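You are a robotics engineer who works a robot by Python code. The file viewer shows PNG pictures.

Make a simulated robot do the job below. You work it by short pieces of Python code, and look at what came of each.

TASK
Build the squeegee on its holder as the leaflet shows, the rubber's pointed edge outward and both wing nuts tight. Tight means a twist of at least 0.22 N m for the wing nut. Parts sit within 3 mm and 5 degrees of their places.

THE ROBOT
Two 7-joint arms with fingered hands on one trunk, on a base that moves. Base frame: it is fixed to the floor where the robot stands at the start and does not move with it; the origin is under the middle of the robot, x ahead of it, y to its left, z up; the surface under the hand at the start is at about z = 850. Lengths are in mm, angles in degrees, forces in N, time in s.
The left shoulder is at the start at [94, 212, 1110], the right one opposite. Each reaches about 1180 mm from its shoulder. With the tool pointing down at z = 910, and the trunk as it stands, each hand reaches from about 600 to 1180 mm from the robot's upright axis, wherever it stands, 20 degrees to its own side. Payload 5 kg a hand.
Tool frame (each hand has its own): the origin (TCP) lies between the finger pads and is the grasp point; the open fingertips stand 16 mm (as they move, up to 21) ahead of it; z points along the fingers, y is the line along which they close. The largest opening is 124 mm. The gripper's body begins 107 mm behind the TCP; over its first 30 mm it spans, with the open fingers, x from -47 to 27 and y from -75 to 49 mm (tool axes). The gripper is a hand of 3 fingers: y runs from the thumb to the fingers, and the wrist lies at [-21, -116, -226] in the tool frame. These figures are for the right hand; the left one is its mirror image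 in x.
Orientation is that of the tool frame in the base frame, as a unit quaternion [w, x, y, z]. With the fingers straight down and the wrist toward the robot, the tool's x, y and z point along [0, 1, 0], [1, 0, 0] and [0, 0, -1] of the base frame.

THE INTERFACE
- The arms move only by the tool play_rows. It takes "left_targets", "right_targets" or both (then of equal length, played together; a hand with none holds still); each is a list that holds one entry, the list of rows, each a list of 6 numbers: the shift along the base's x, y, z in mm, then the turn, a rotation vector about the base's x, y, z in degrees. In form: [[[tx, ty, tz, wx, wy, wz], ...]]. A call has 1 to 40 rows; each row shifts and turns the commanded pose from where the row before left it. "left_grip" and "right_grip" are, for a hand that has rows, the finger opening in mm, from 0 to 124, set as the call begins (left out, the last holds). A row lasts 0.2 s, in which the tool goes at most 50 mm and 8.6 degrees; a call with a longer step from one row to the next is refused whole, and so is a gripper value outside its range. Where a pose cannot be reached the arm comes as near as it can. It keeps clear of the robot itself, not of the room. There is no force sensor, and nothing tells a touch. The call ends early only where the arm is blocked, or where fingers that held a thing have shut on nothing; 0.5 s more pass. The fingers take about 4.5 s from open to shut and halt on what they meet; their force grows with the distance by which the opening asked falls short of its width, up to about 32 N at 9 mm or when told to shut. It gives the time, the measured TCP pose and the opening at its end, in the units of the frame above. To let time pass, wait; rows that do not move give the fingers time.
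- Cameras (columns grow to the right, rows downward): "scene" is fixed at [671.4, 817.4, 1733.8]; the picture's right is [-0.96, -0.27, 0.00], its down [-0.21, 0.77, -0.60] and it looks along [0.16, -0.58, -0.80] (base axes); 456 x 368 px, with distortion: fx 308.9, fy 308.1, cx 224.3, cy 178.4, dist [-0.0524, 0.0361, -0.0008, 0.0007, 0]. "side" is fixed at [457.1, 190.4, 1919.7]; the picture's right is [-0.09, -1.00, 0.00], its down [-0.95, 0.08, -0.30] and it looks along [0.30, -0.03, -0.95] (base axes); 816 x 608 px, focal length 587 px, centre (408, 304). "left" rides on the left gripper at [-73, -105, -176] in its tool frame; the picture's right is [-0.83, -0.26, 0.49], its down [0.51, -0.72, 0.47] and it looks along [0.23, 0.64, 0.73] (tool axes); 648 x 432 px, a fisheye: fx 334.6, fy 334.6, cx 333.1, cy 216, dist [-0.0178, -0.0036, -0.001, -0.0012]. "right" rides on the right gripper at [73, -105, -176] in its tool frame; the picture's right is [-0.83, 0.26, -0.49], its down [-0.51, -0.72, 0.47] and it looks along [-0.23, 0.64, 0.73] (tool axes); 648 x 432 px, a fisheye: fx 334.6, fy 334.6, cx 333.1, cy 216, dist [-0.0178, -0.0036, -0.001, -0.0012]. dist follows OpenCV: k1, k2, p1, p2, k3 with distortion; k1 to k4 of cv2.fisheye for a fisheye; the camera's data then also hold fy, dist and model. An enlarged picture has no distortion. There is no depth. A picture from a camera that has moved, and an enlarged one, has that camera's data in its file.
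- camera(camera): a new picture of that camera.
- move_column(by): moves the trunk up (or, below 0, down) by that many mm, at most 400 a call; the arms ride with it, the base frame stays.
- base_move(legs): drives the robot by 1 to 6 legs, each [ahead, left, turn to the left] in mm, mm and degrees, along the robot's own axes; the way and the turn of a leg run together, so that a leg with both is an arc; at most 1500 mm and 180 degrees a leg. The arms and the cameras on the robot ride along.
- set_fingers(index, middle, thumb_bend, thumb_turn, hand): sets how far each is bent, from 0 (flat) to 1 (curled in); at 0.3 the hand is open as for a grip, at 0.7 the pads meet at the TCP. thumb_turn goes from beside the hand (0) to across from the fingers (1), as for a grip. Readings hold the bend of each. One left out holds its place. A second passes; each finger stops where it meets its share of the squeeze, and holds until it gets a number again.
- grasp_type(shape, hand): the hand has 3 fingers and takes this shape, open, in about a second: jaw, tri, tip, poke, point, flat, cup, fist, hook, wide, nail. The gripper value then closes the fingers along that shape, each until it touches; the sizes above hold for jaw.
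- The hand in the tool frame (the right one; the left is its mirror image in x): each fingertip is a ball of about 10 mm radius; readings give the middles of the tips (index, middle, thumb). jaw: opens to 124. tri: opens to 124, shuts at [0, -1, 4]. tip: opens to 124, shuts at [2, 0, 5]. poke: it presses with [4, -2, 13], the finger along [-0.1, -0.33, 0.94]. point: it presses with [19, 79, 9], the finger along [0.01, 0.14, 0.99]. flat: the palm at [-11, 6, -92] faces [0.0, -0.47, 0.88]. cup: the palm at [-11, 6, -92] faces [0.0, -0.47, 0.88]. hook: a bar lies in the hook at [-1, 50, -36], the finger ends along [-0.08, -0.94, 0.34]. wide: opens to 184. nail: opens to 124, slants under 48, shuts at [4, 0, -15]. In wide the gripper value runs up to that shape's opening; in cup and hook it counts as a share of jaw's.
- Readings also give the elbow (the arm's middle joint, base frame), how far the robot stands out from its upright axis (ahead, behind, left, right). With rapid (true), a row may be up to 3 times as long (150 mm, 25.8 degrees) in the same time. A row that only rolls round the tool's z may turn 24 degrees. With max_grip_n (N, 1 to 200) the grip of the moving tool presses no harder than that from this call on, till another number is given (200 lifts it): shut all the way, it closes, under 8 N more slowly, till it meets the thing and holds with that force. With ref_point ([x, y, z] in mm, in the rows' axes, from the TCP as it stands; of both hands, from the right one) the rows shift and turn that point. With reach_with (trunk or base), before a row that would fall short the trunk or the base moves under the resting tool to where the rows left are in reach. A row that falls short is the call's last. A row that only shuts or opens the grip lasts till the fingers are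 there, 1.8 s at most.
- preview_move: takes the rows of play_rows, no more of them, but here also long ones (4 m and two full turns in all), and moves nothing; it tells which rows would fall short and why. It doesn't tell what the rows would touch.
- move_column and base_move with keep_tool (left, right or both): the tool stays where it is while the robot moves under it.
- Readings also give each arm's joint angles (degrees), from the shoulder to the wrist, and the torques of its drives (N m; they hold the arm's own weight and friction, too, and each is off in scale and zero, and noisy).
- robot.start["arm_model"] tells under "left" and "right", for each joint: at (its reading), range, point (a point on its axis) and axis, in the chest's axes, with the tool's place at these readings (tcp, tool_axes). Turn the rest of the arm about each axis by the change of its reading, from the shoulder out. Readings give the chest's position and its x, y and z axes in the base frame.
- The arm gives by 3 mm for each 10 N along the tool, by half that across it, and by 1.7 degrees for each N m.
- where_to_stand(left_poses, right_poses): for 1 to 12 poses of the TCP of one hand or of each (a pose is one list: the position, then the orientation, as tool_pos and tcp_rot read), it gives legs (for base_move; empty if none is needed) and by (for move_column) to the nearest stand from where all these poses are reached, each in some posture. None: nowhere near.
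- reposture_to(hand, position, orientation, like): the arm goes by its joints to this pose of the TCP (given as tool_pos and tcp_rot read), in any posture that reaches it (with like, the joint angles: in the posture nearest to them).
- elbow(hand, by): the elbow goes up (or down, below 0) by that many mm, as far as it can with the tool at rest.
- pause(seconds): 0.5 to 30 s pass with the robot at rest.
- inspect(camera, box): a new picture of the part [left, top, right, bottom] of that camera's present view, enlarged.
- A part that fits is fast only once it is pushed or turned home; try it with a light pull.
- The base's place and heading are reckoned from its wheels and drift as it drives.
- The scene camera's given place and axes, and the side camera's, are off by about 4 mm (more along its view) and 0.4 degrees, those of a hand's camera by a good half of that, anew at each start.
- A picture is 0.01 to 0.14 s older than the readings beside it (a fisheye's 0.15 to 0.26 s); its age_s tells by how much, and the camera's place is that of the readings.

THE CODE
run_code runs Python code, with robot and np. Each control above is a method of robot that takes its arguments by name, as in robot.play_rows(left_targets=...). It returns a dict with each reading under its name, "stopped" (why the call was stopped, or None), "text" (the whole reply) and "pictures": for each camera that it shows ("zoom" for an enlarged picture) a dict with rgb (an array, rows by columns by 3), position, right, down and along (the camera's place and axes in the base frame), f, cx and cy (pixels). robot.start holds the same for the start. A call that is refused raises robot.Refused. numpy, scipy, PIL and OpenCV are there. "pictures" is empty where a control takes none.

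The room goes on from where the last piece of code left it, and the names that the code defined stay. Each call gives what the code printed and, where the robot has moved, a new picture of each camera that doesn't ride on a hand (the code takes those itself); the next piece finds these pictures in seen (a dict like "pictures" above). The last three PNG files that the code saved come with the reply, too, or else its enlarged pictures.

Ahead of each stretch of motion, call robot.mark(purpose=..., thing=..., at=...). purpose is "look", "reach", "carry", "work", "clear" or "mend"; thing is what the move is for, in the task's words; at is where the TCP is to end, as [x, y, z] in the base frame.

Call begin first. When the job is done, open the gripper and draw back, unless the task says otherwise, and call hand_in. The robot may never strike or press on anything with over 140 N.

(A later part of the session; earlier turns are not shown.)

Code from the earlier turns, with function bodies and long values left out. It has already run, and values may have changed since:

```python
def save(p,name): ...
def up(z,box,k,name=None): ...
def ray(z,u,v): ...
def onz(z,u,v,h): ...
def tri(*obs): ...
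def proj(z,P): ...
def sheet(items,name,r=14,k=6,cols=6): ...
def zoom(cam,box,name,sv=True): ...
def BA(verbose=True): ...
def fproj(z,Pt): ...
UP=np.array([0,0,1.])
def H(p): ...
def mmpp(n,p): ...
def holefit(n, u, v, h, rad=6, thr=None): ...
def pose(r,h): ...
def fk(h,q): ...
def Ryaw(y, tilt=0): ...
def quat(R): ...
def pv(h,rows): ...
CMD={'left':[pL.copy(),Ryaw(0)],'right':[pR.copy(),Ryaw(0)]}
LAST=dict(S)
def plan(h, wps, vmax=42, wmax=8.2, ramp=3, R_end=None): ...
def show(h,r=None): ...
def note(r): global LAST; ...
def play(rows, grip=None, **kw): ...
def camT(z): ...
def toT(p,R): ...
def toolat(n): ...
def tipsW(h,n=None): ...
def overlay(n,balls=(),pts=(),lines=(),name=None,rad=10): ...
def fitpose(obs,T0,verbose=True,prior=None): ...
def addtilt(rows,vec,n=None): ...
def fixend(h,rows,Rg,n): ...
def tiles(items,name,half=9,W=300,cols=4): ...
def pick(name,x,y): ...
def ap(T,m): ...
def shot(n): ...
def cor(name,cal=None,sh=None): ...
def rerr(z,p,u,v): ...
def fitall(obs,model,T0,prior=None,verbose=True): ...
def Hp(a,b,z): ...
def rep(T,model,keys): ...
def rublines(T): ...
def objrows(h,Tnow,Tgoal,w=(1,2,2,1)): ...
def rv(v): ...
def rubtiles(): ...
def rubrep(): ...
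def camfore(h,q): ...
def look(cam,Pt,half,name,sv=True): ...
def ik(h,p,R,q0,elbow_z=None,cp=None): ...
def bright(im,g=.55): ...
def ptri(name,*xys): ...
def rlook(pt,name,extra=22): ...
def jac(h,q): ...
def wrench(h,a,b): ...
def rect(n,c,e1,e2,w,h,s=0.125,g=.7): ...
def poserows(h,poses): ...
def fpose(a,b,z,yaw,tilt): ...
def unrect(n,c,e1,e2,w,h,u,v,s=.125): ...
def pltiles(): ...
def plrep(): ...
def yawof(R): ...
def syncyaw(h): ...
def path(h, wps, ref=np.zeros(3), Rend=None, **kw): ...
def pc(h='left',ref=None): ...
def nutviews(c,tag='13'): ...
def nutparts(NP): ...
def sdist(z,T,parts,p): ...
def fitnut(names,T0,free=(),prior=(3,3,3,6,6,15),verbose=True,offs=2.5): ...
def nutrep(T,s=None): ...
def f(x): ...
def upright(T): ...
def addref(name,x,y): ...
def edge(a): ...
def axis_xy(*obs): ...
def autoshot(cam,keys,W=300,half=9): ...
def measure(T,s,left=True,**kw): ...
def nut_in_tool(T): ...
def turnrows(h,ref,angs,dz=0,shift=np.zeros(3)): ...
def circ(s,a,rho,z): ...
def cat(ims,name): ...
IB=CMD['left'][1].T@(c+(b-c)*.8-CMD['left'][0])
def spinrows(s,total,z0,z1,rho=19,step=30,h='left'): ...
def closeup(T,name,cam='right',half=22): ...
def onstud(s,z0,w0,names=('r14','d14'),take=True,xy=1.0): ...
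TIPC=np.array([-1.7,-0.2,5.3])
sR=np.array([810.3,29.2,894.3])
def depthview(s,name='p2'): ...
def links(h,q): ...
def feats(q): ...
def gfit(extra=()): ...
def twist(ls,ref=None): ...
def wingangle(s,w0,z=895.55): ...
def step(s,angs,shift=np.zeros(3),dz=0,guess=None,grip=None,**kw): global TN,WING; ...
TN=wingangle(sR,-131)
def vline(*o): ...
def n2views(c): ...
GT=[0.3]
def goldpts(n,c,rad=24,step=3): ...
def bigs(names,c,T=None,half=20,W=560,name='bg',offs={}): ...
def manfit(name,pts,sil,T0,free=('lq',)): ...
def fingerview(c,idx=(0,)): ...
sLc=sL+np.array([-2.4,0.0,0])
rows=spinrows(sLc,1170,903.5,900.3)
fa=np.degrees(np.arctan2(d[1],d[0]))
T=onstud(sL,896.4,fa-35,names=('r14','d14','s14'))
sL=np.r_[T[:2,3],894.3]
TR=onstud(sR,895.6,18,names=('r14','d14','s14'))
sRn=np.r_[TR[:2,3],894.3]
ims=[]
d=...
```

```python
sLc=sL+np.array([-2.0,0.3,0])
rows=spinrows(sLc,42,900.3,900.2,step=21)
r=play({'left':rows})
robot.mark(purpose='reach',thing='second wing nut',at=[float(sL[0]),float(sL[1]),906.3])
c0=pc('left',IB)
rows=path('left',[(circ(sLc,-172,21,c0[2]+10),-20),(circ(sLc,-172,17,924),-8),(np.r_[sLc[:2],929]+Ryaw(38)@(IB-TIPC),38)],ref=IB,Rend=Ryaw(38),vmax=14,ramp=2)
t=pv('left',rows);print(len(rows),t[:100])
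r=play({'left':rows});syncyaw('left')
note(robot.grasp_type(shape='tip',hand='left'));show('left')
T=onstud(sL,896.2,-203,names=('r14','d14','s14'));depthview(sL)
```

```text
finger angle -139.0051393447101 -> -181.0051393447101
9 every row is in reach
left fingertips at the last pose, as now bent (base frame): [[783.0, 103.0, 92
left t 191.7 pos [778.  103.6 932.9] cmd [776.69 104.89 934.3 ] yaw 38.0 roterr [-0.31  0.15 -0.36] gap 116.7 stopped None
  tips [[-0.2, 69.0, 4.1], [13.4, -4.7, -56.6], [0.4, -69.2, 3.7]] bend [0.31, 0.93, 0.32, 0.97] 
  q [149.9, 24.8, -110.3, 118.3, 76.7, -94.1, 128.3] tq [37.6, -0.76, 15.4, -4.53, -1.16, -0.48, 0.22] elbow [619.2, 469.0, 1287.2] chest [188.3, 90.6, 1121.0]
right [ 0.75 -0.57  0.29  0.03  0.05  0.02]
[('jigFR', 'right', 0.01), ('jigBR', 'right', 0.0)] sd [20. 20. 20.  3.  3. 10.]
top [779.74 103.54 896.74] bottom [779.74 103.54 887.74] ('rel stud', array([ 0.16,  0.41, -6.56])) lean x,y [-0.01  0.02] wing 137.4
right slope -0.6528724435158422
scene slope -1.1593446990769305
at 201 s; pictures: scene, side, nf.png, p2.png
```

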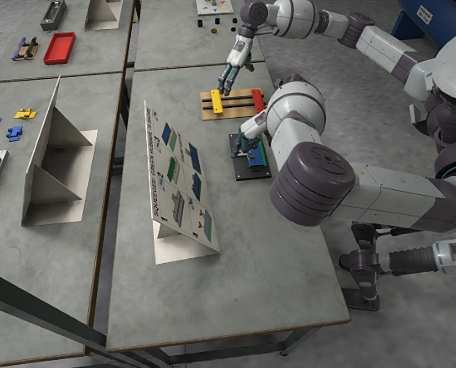

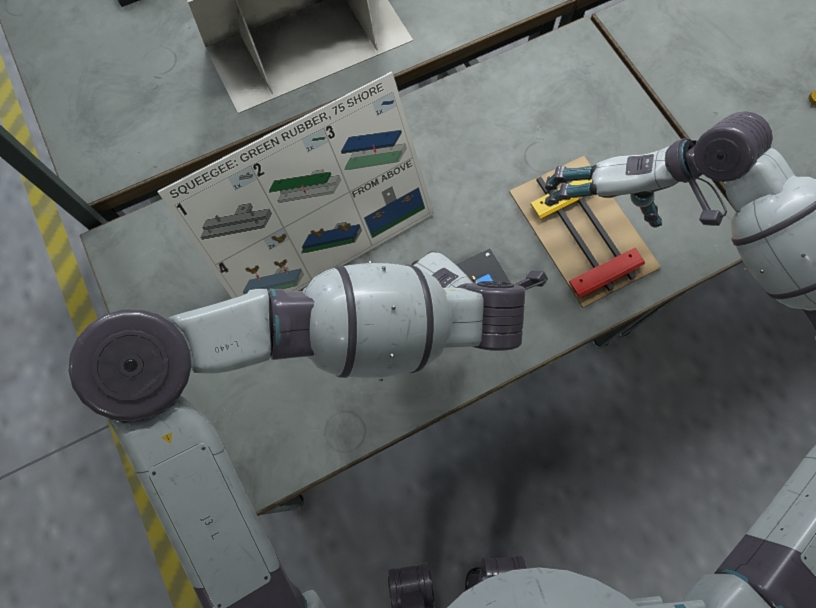

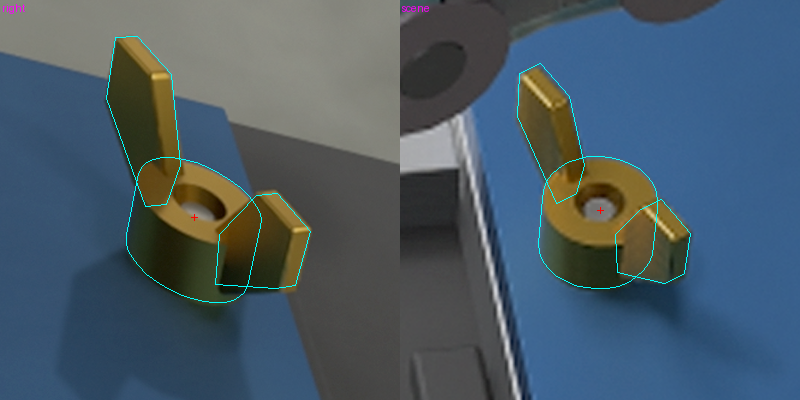

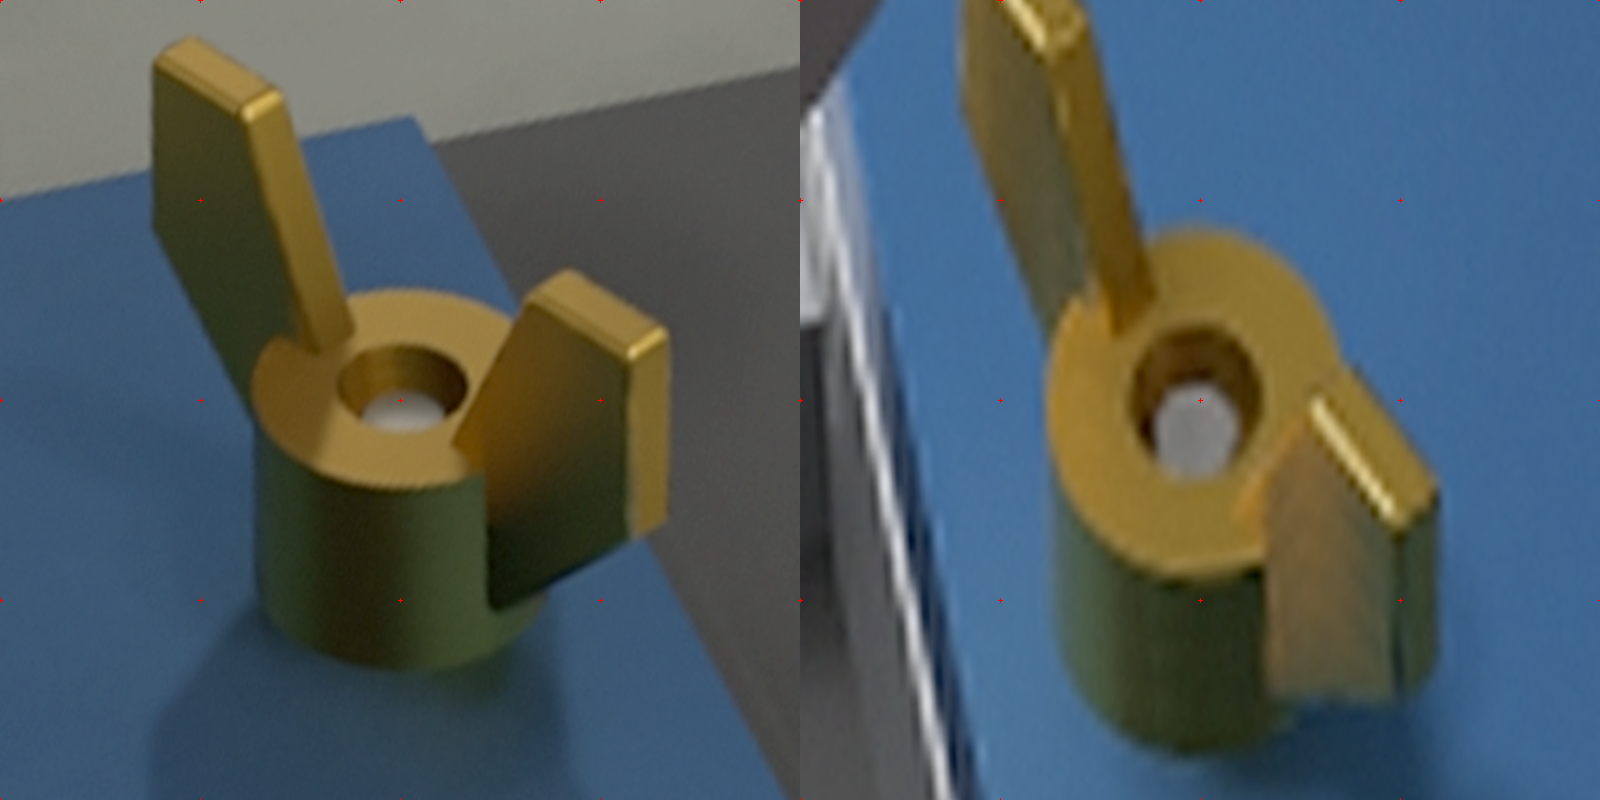

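```python
sL=np.r_[T[:2,3],894.3];sLc=sL+np.array([-2.4,-0.6,0])
rows=path('left',[(np.r_[sLc[:2],901.5],26)],ref=TIPC,Rend=Ryaw(26),vmax=2.0,ramp=3);print(len(rows))
r=play({'left':rows},grip={'left':14},max_grip_n=18);syncyaw('left');show('left')
fingerview(sL+UP*10,(0,2));twist([LAST])
```

```text
16
left t 206.5 pos [777.6 104.7 906.1] cmd [776.77 104.56 906.8 ] yaw 26.0 roterr [ 0.   -0.   -0.58] gap 14.0 stopped None
  tips [[-2.3, 16.5, 5.2], [13.7, -3.5, -56.7], [-0.2, -17.5, 4.3]] bend [0.64, 0.93, 0.66, 1.0] 
  q [148.5, 27.4, -112.3, 121.6, 69.2, -87.4, 120.1] tq [36.31, -1.62, 16.24, -3.6, -1.24, -0.29, 0.31] elbow [613.2, 489.5, 1272.3] chest [188.4, 90.7, 1120.9]
right [ 0.7  -1.09  0.15 -0.05  0.05 -0.09]
[('jigFR', 'right', 0.08), ('jigBR', 'right', 0.06), ('jigFL', 'right', 0.06)] sd [20. 20. 20.  3.  3. 10.]
[array([792.61, 109.73, 901.6 ]), array([761.13,  96.71, 902.5 ])] 0.1857035221940762 0.13095074722130468
t 206.5 force by hand [ 0.  -0.2 -0.6] clockwise twist -0.03 +- 0.08
at 206 s; pictures: scene, side, a.png
```

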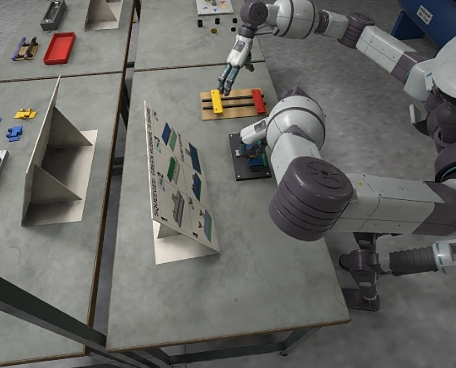

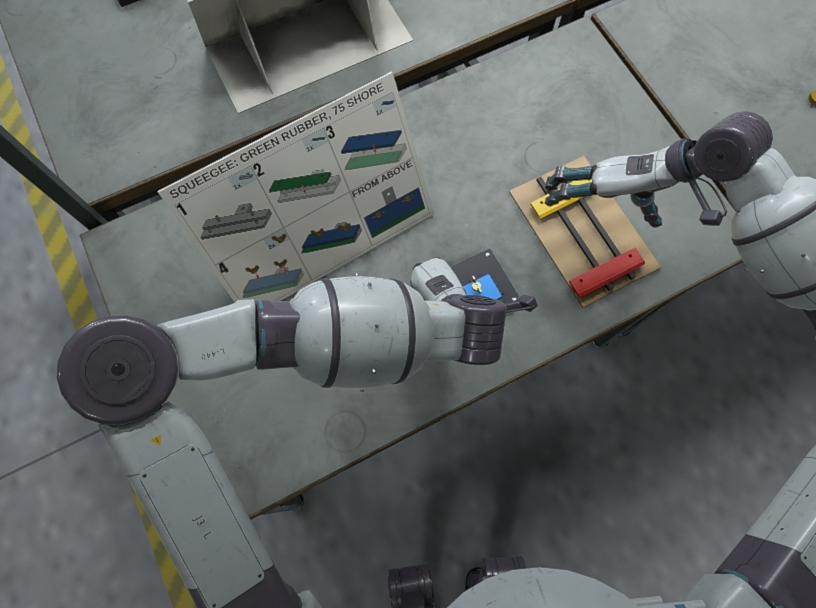

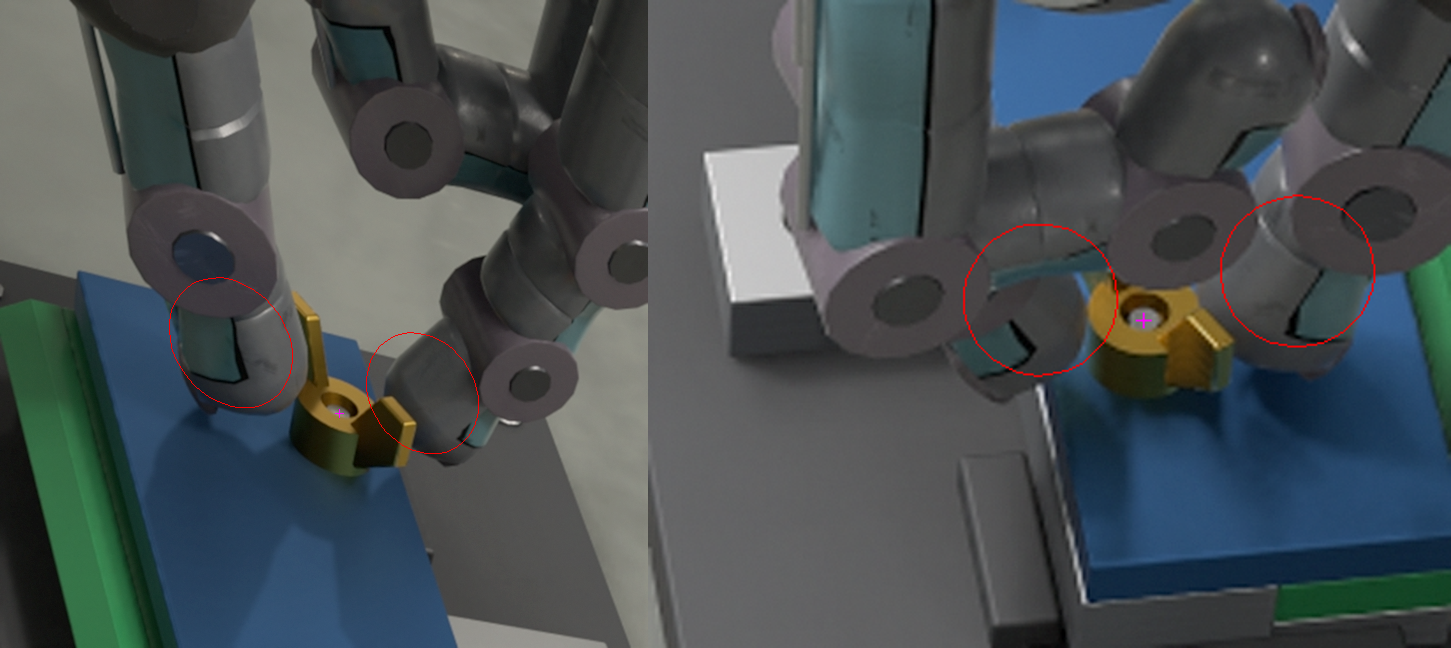

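```python
def wingangle(s,w0,z=896.2):
    c=np.r_[s[:2],z];look('side',c,40,'d14',0);look('left',c,38,'l14',0);autoshot('right',['jigFR','jigBR','jigFL']);look('right',c,38,'r14',0);look('scene',c,40,'s14',0)
    T=fitnut(['d14','r14','s14','l14'],toT(c,rv(UP*w0)),free=['l14'],prior=(.6,.6,.4,.1,.1,20),verbose=False);nutrep(T,s);return T
GT[0]=.28
robot.mark(purpose='work',thing='second wing nut',at=[float(x) for x in CMD['left'][0]])
WING=-42.6
step(sL,[-4]+[-8.2]*8+[-4],shift=(0.6,-0.3,0),guess=-90)
```

```text
left t 209.2 pos [780.1 103.2 906.6] cmd [779.33 103.64 906.8 ] yaw -47.6 roterr [-0.11 -0.04 -0.31] gap 16.8 stopped None
  tips [[-2.3, 16.5, 5.2], [13.7, -3.5, -56.7], [-0.1, -18.0, 2.9]] bend [0.64, 0.93, 0.64, 1.0] 
  q [148.0, 42.6, -114.5, 120.1, 78.7, -42.1, 36.8] tq [35.11, -5.25, 18.06, -2.58, -0.56, 1.42, 0.32] elbow [555.6, 600.5, 1243.9] chest [188.4, 90.5, 1120.9]
right [ 0.74 -1.76  0.17 -0.06  0.07 -0.11]
[('jigFR', 'right', 0.11), ('jigBR', 'right', 0.07), ('jigFL', 'right', 0.08)] sd [20. 20. 20.  3.  3. 10.]
top [780.38 103.47 896.25] bottom [780.38 103.47 887.25] ('rel stud', array([ 0.64, -0.07, -7.05])) lean x,y [0.01 0.  ] wing -88.6
wing -88.6 moved -46.0 hand-wing 41.0
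t 209.2 force by hand [ 0.5 -1.4 -0.6] clockwise twist 0.01 +- 0.09
at 209 s; pictures: scene, side, nf.png, p1.png
```

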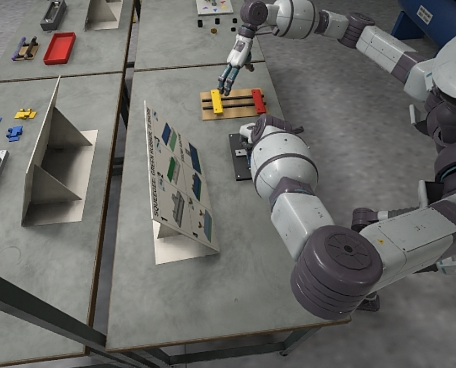

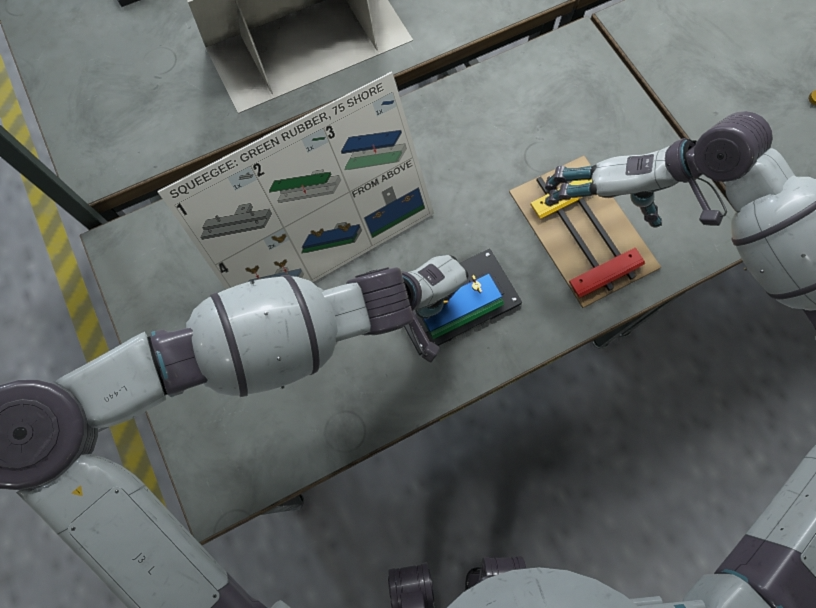

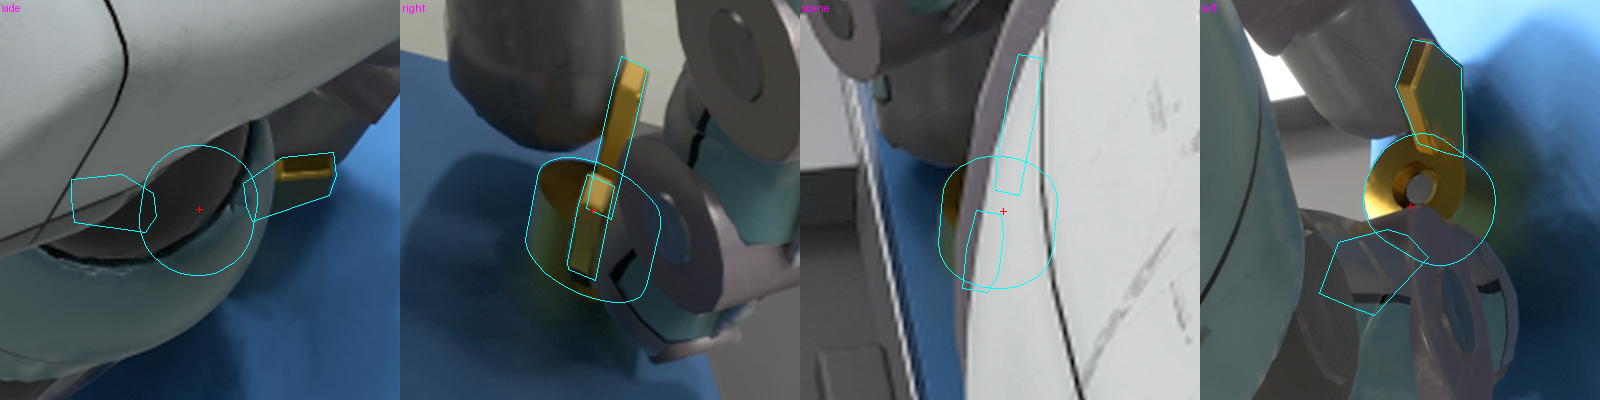

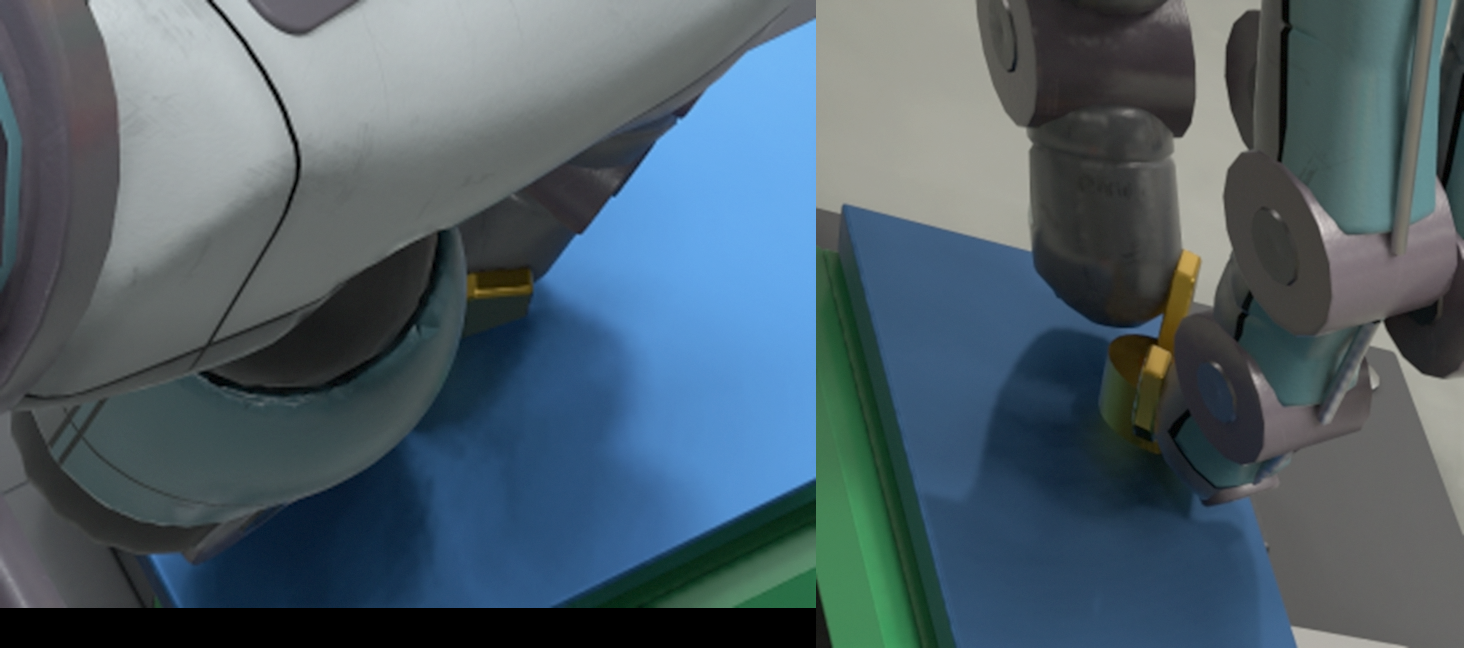

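```python
sL=np.r_[TN[:2,3],894.3]
step(sL,[-4,-8,-8,-8,-8,-4],shift=(0,0,0),guess=-128,grip=10,max_grip_n=18)
```

```text
left t 210.9 pos [779.  101.2 908.8] cmd [779.65 102.52 906.8 ] yaw -87.6 roterr [-0.34 -0.24 -0.68] gap 8.1 stopped None
  tips [[-2.6, 13.2, 4.9], [13.5, -3.8, -65.6], [-2.2, -10.7, 2.2]] bend [0.68, 0.98, 0.68, 1.0] 
  q [137.6, 42.5, -103.2, 108.2, 116.3, -49.4, -32.1] tq [36.29, -3.04, 17.0, -2.35, 0.13, 0.82, 0.24] elbow [572.5, 596.3, 1184.5] chest [187.9, 90.5, 1121.4]
right [ 0.65 -1.29 -0.1  -0.05  0.08 -0.1 ]
[('jigFR', 'right', 0.08), ('jigBR', 'right', 0.07), ('jigFL', 'right', 0.06)] sd [20. 20. 20.  3.  3. 10.]
top [780.33 103.47 895.49] bottom [780.33 103.47 886.49] ('rel stud', array([-0.05, -0.  , -7.81])) lean x,y [0.01 0.  ] wing -143.9
wing -143.9 moved -55.4 hand-wing 56.3
t 210.9 force by hand [ 1.   0.2 -3.7] clockwise twist -0.02 +- 0.09
at 211 s; pictures: scene, side, nf.png, p1.png
```

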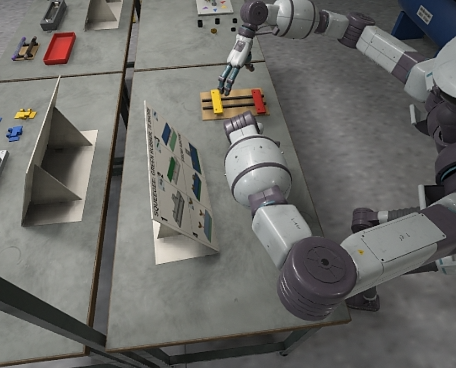

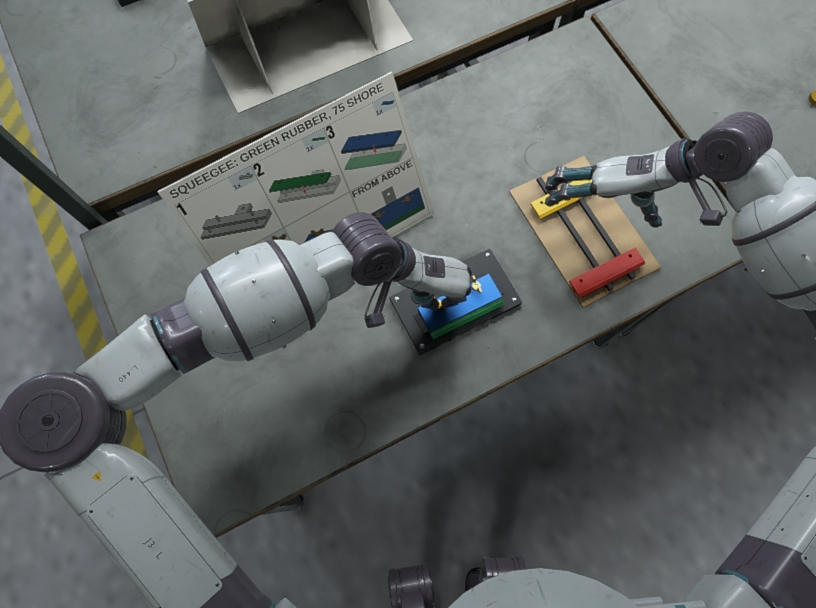

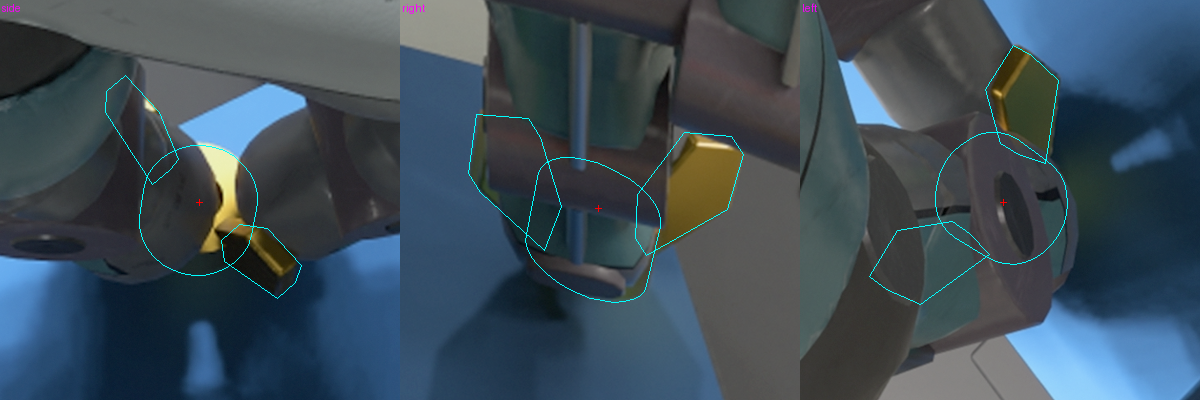

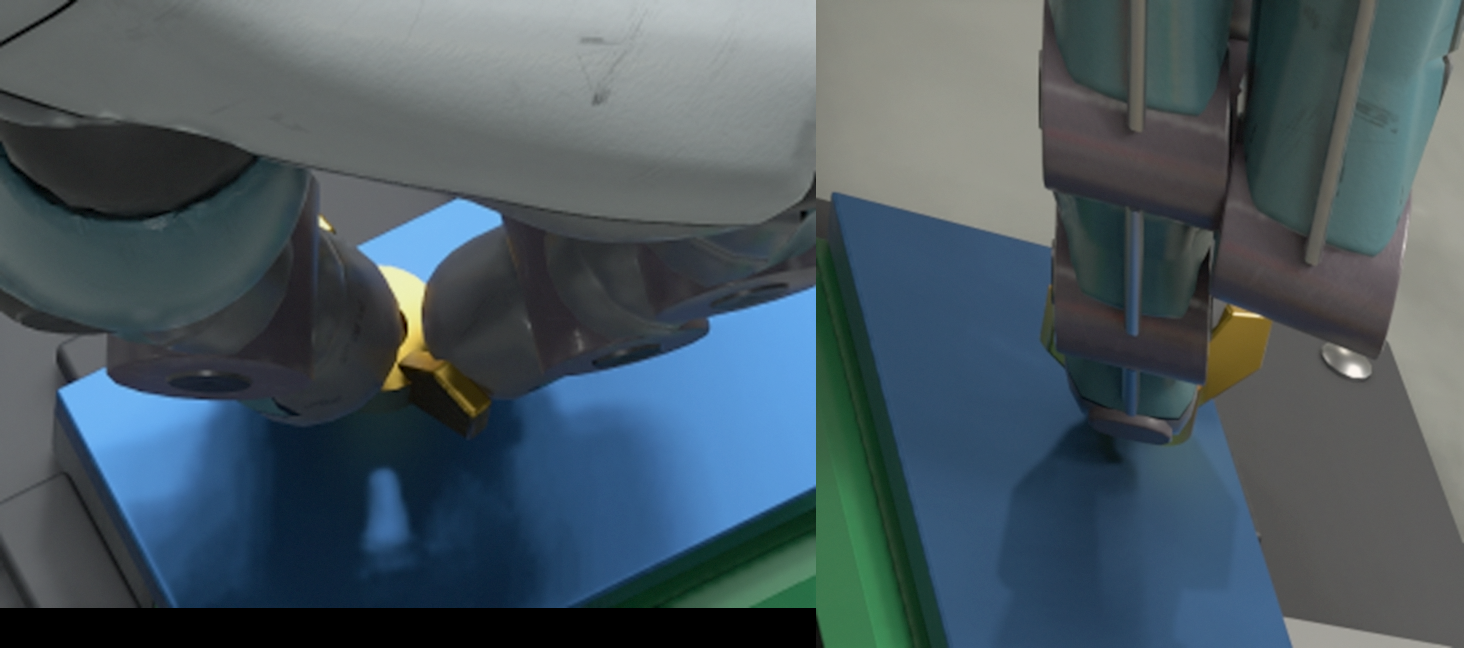

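```python
step(sL,[-4,-8,-8,-6],shift=(0.6,0.8,0),dz=-1.0,guess=-160)
```

```text
left t 212.2 pos [780.8 102.  907.3] cmd [780.02 102.58 905.8 ] yaw -113.6 roterr [-0.07 -0.34 -0.3 ] gap 8.0 stopped None
  tips [[-1.9, 17.1, 6.5], [13.0, -4.4, -61.8], [-2.5, -14.4, 4.3]] bend [0.64, 0.95, 0.67, 1.0] 
  q [132.2, 38.1, -97.2, 99.4, 126.9, -65.5, -61.1] tq [39.23, -2.05, 17.09, -1.36, 0.49, 0.27, 0.2] elbow [598.3, 568.6, 1158.0] chest [187.1, 89.7, 1122.4]
right [ 0.77 -1.07  0.32 -0.08  0.09 -0.11]
[('jigFR', 'right', 0.08), ('jigBR', 'right', 0.06), ('jigFL', 'right', 0.06)] sd [20. 20. 20.  3.  3. 10.]
top [780.59 104.03 896.07] bottom [780.59 104.03 887.07] ('rel stud', array([ 0.21,  0.56, -7.23])) lean x,y [ 0. -0.] wing -154.3
wing -154.3 moved -10.3 hand-wing 40.7
t 212.2 force by hand [ 0.3  0.7 -3.1] clockwise twist 0.10 +- 0.08
at 212 s; pictures: scene, side, nf.png, p1.png
```

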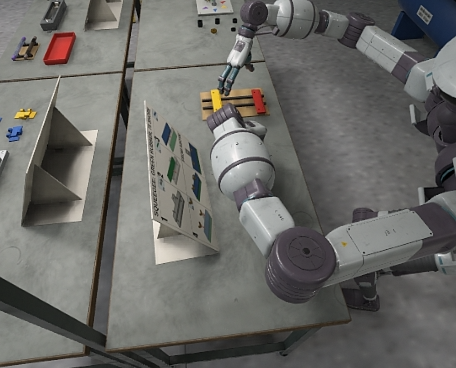

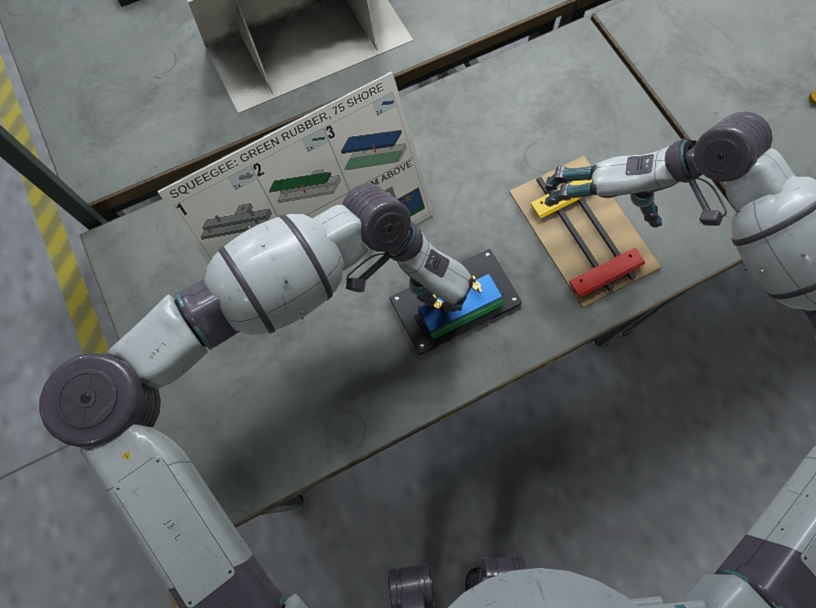

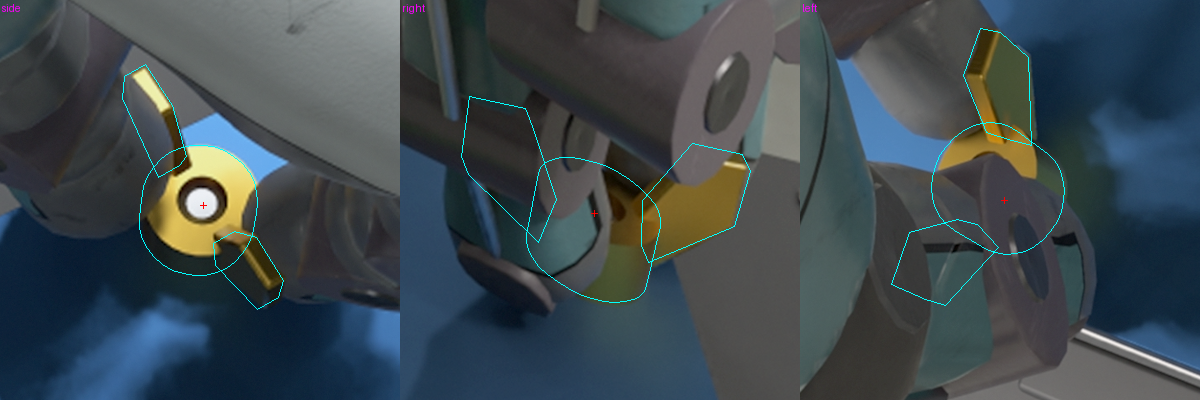

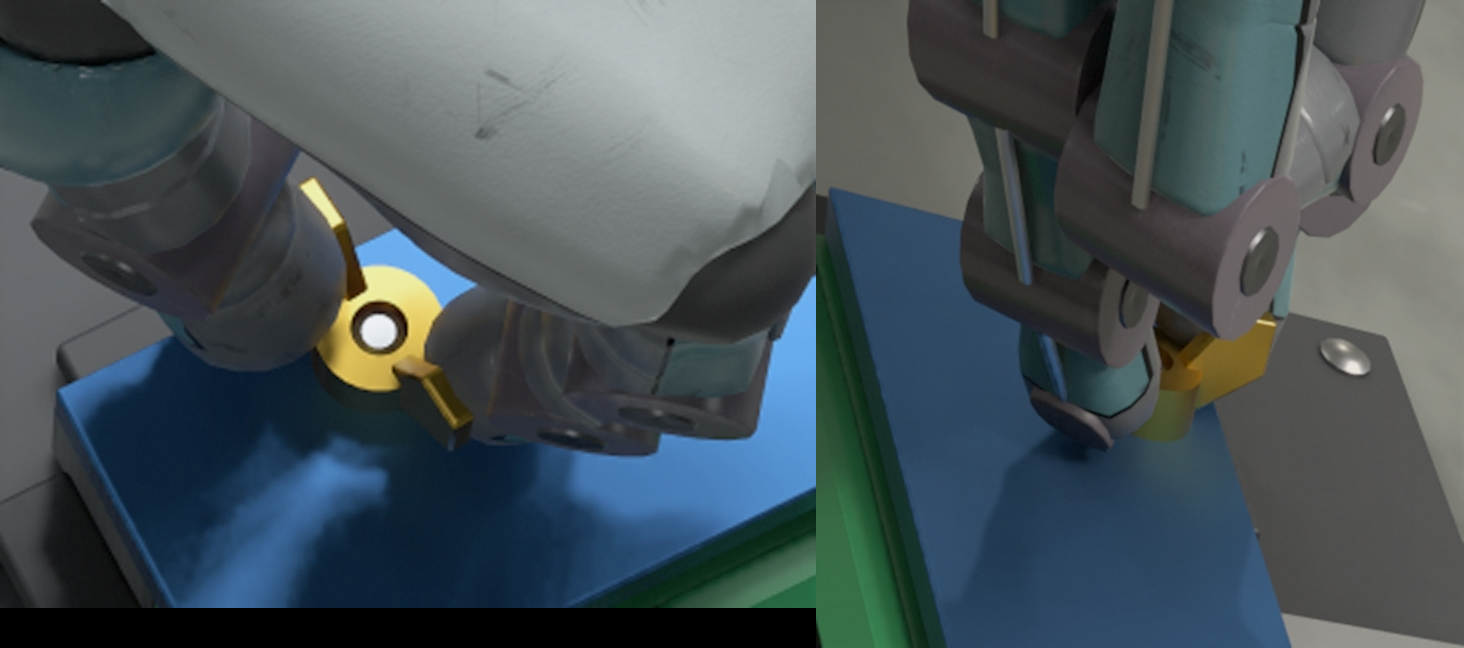

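```python
sL=np.r_[TN[:2,3],894.3]
ex=CMD['left'][1][:,0]
step(sL,[-3,-5,-5,-5,-3],shift=ex*1.2,dz=0,guess=-170,grip=3,max_grip_n=18)
```

```text
left t 213.6 pos [781.7 100.8 906.8] cmd [780.71 101.63 905.8 ] yaw -134.6 roterr [-0.45 -0.19 -0.07] gap 9.8 stopped None
  tips [[-3.1, 14.1, 4.8], [12.5, -3.0, -70.1], [-2.5, -12.2, 2.9]] bend [0.66, 1.0, 0.68, 1.0] 
  q [130.4, 33.2, -95.1, 93.1, 130.9, -78.8, -79.6] tq [40.61, -2.19, 15.83, 0.07, 0.85, -0.54, 0.2] elbow [623.4, 534.7, 1146.3] chest [188.8, 89.8, 1121.2]
right [ 0.58 -1.18 -0.15 -0.06  0.06 -0.09]
[('jigFR', 'right', 0.09), ('jigBR', 'right', 0.06), ('jigFL', 'right', 0.06)] sd [20. 20. 20.  3.  3. 10.]
top [780.79 102.96 896.6 ] bottom [780.79 102.96 887.6 ] ('rel stud', array([ 0.19, -1.07, -6.7 ])) lean x,y [ 0.01 -0.01] wing -176.4
wing -176.4 moved -22.1 hand-wing 41.8
t 213.6 force by hand [-2.   1.1 -3.8] clockwise twist 0.26 +- 0.08
at 214 s; pictures: scene, side, nf.png, p1.png
```

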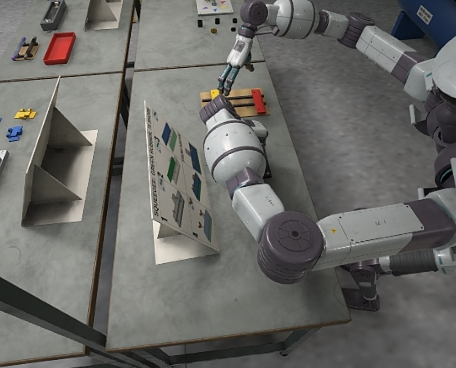

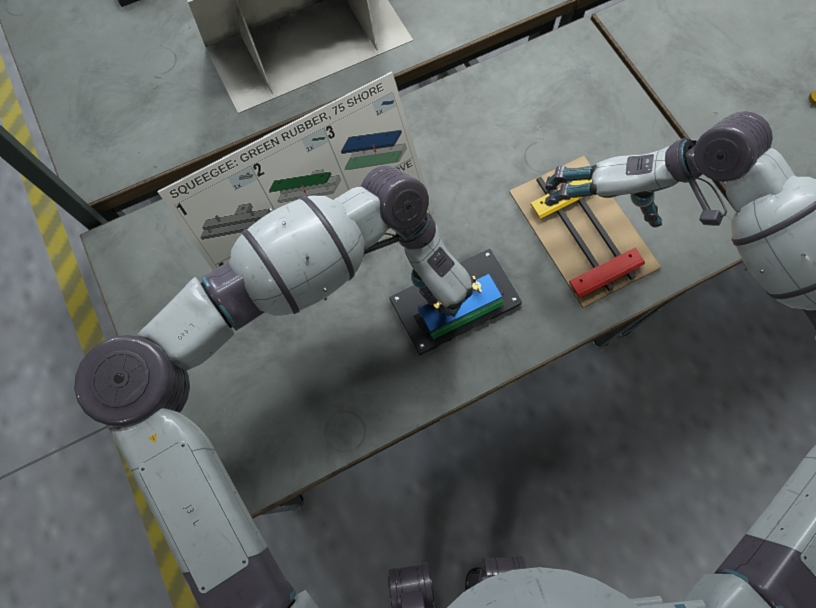

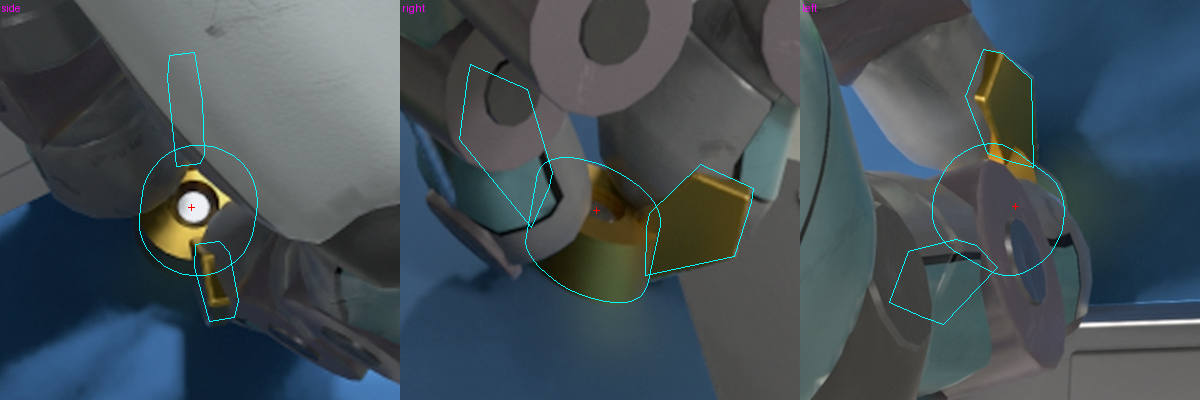

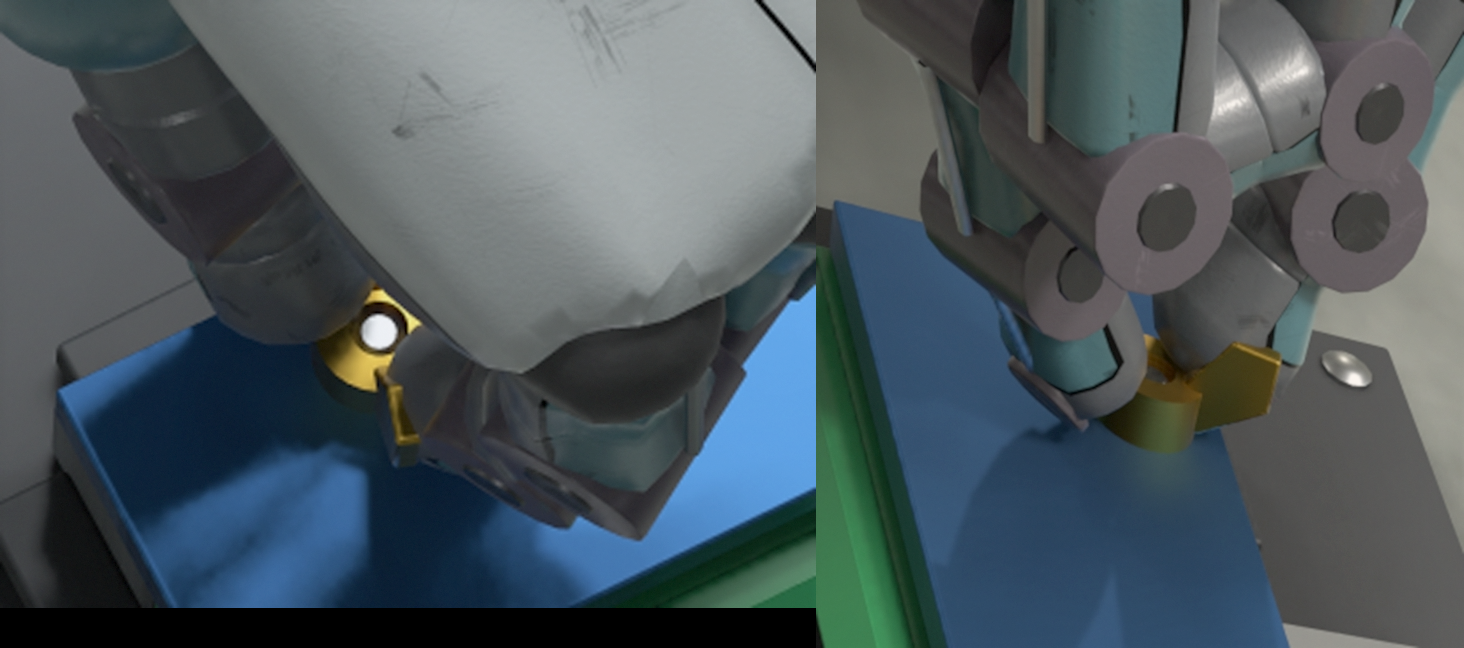

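```python
ex=CMD['left'][1][:,0]
step(sL,[-3,-5,-5,-4,-2],shift=ex*0.8,dz=0,guess=-190)
```

```text
left t 215.0 pos [781.9  97.6 907.5] cmd [780.79 100.79 905.8 ] yaw -153.6 roterr [-0.22 -0.13  0.1 ] gap 9.8 stopped None
  tips [[-3.3, 15.4, 5.0], [13.0, -3.1, -71.0], [-5.0, -11.7, 2.8]] bend [0.66, 1.0, 0.68, 1.0] 
  q [129.5, 28.4, -94.0, 88.3, 131.0, -90.7, -94.1] tq [42.03, -0.78, 15.94, -0.63, 0.49, -0.75, 0.07] elbow [641.4, 495.4, 1140.4] chest [188.3, 89.6, 1121.4]
right [ 0.71 -1.1   0.27 -0.06  0.06 -0.09]
[('jigFR', 'right', 0.08), ('jigBR', 'right', 0.05), ('jigFL', 'right', 0.06)] sd [20. 20. 20.  3.  3. 10.]
top [780.5  103.49 896.18] bottom [780.5  103.49 887.18] ('rel stud', array([-0.1 , -0.54, -7.12])) lean x,y [-0.01  0.  ] wing 170.1
wing -189.9 moved -13.5 hand-wing 36.3
t 215.0 force by hand [-0.3  2.1 -3.4] clockwise twist 0.36 +- 0.08
at 215 s; pictures: scene, side, nf.png, p1.png
```

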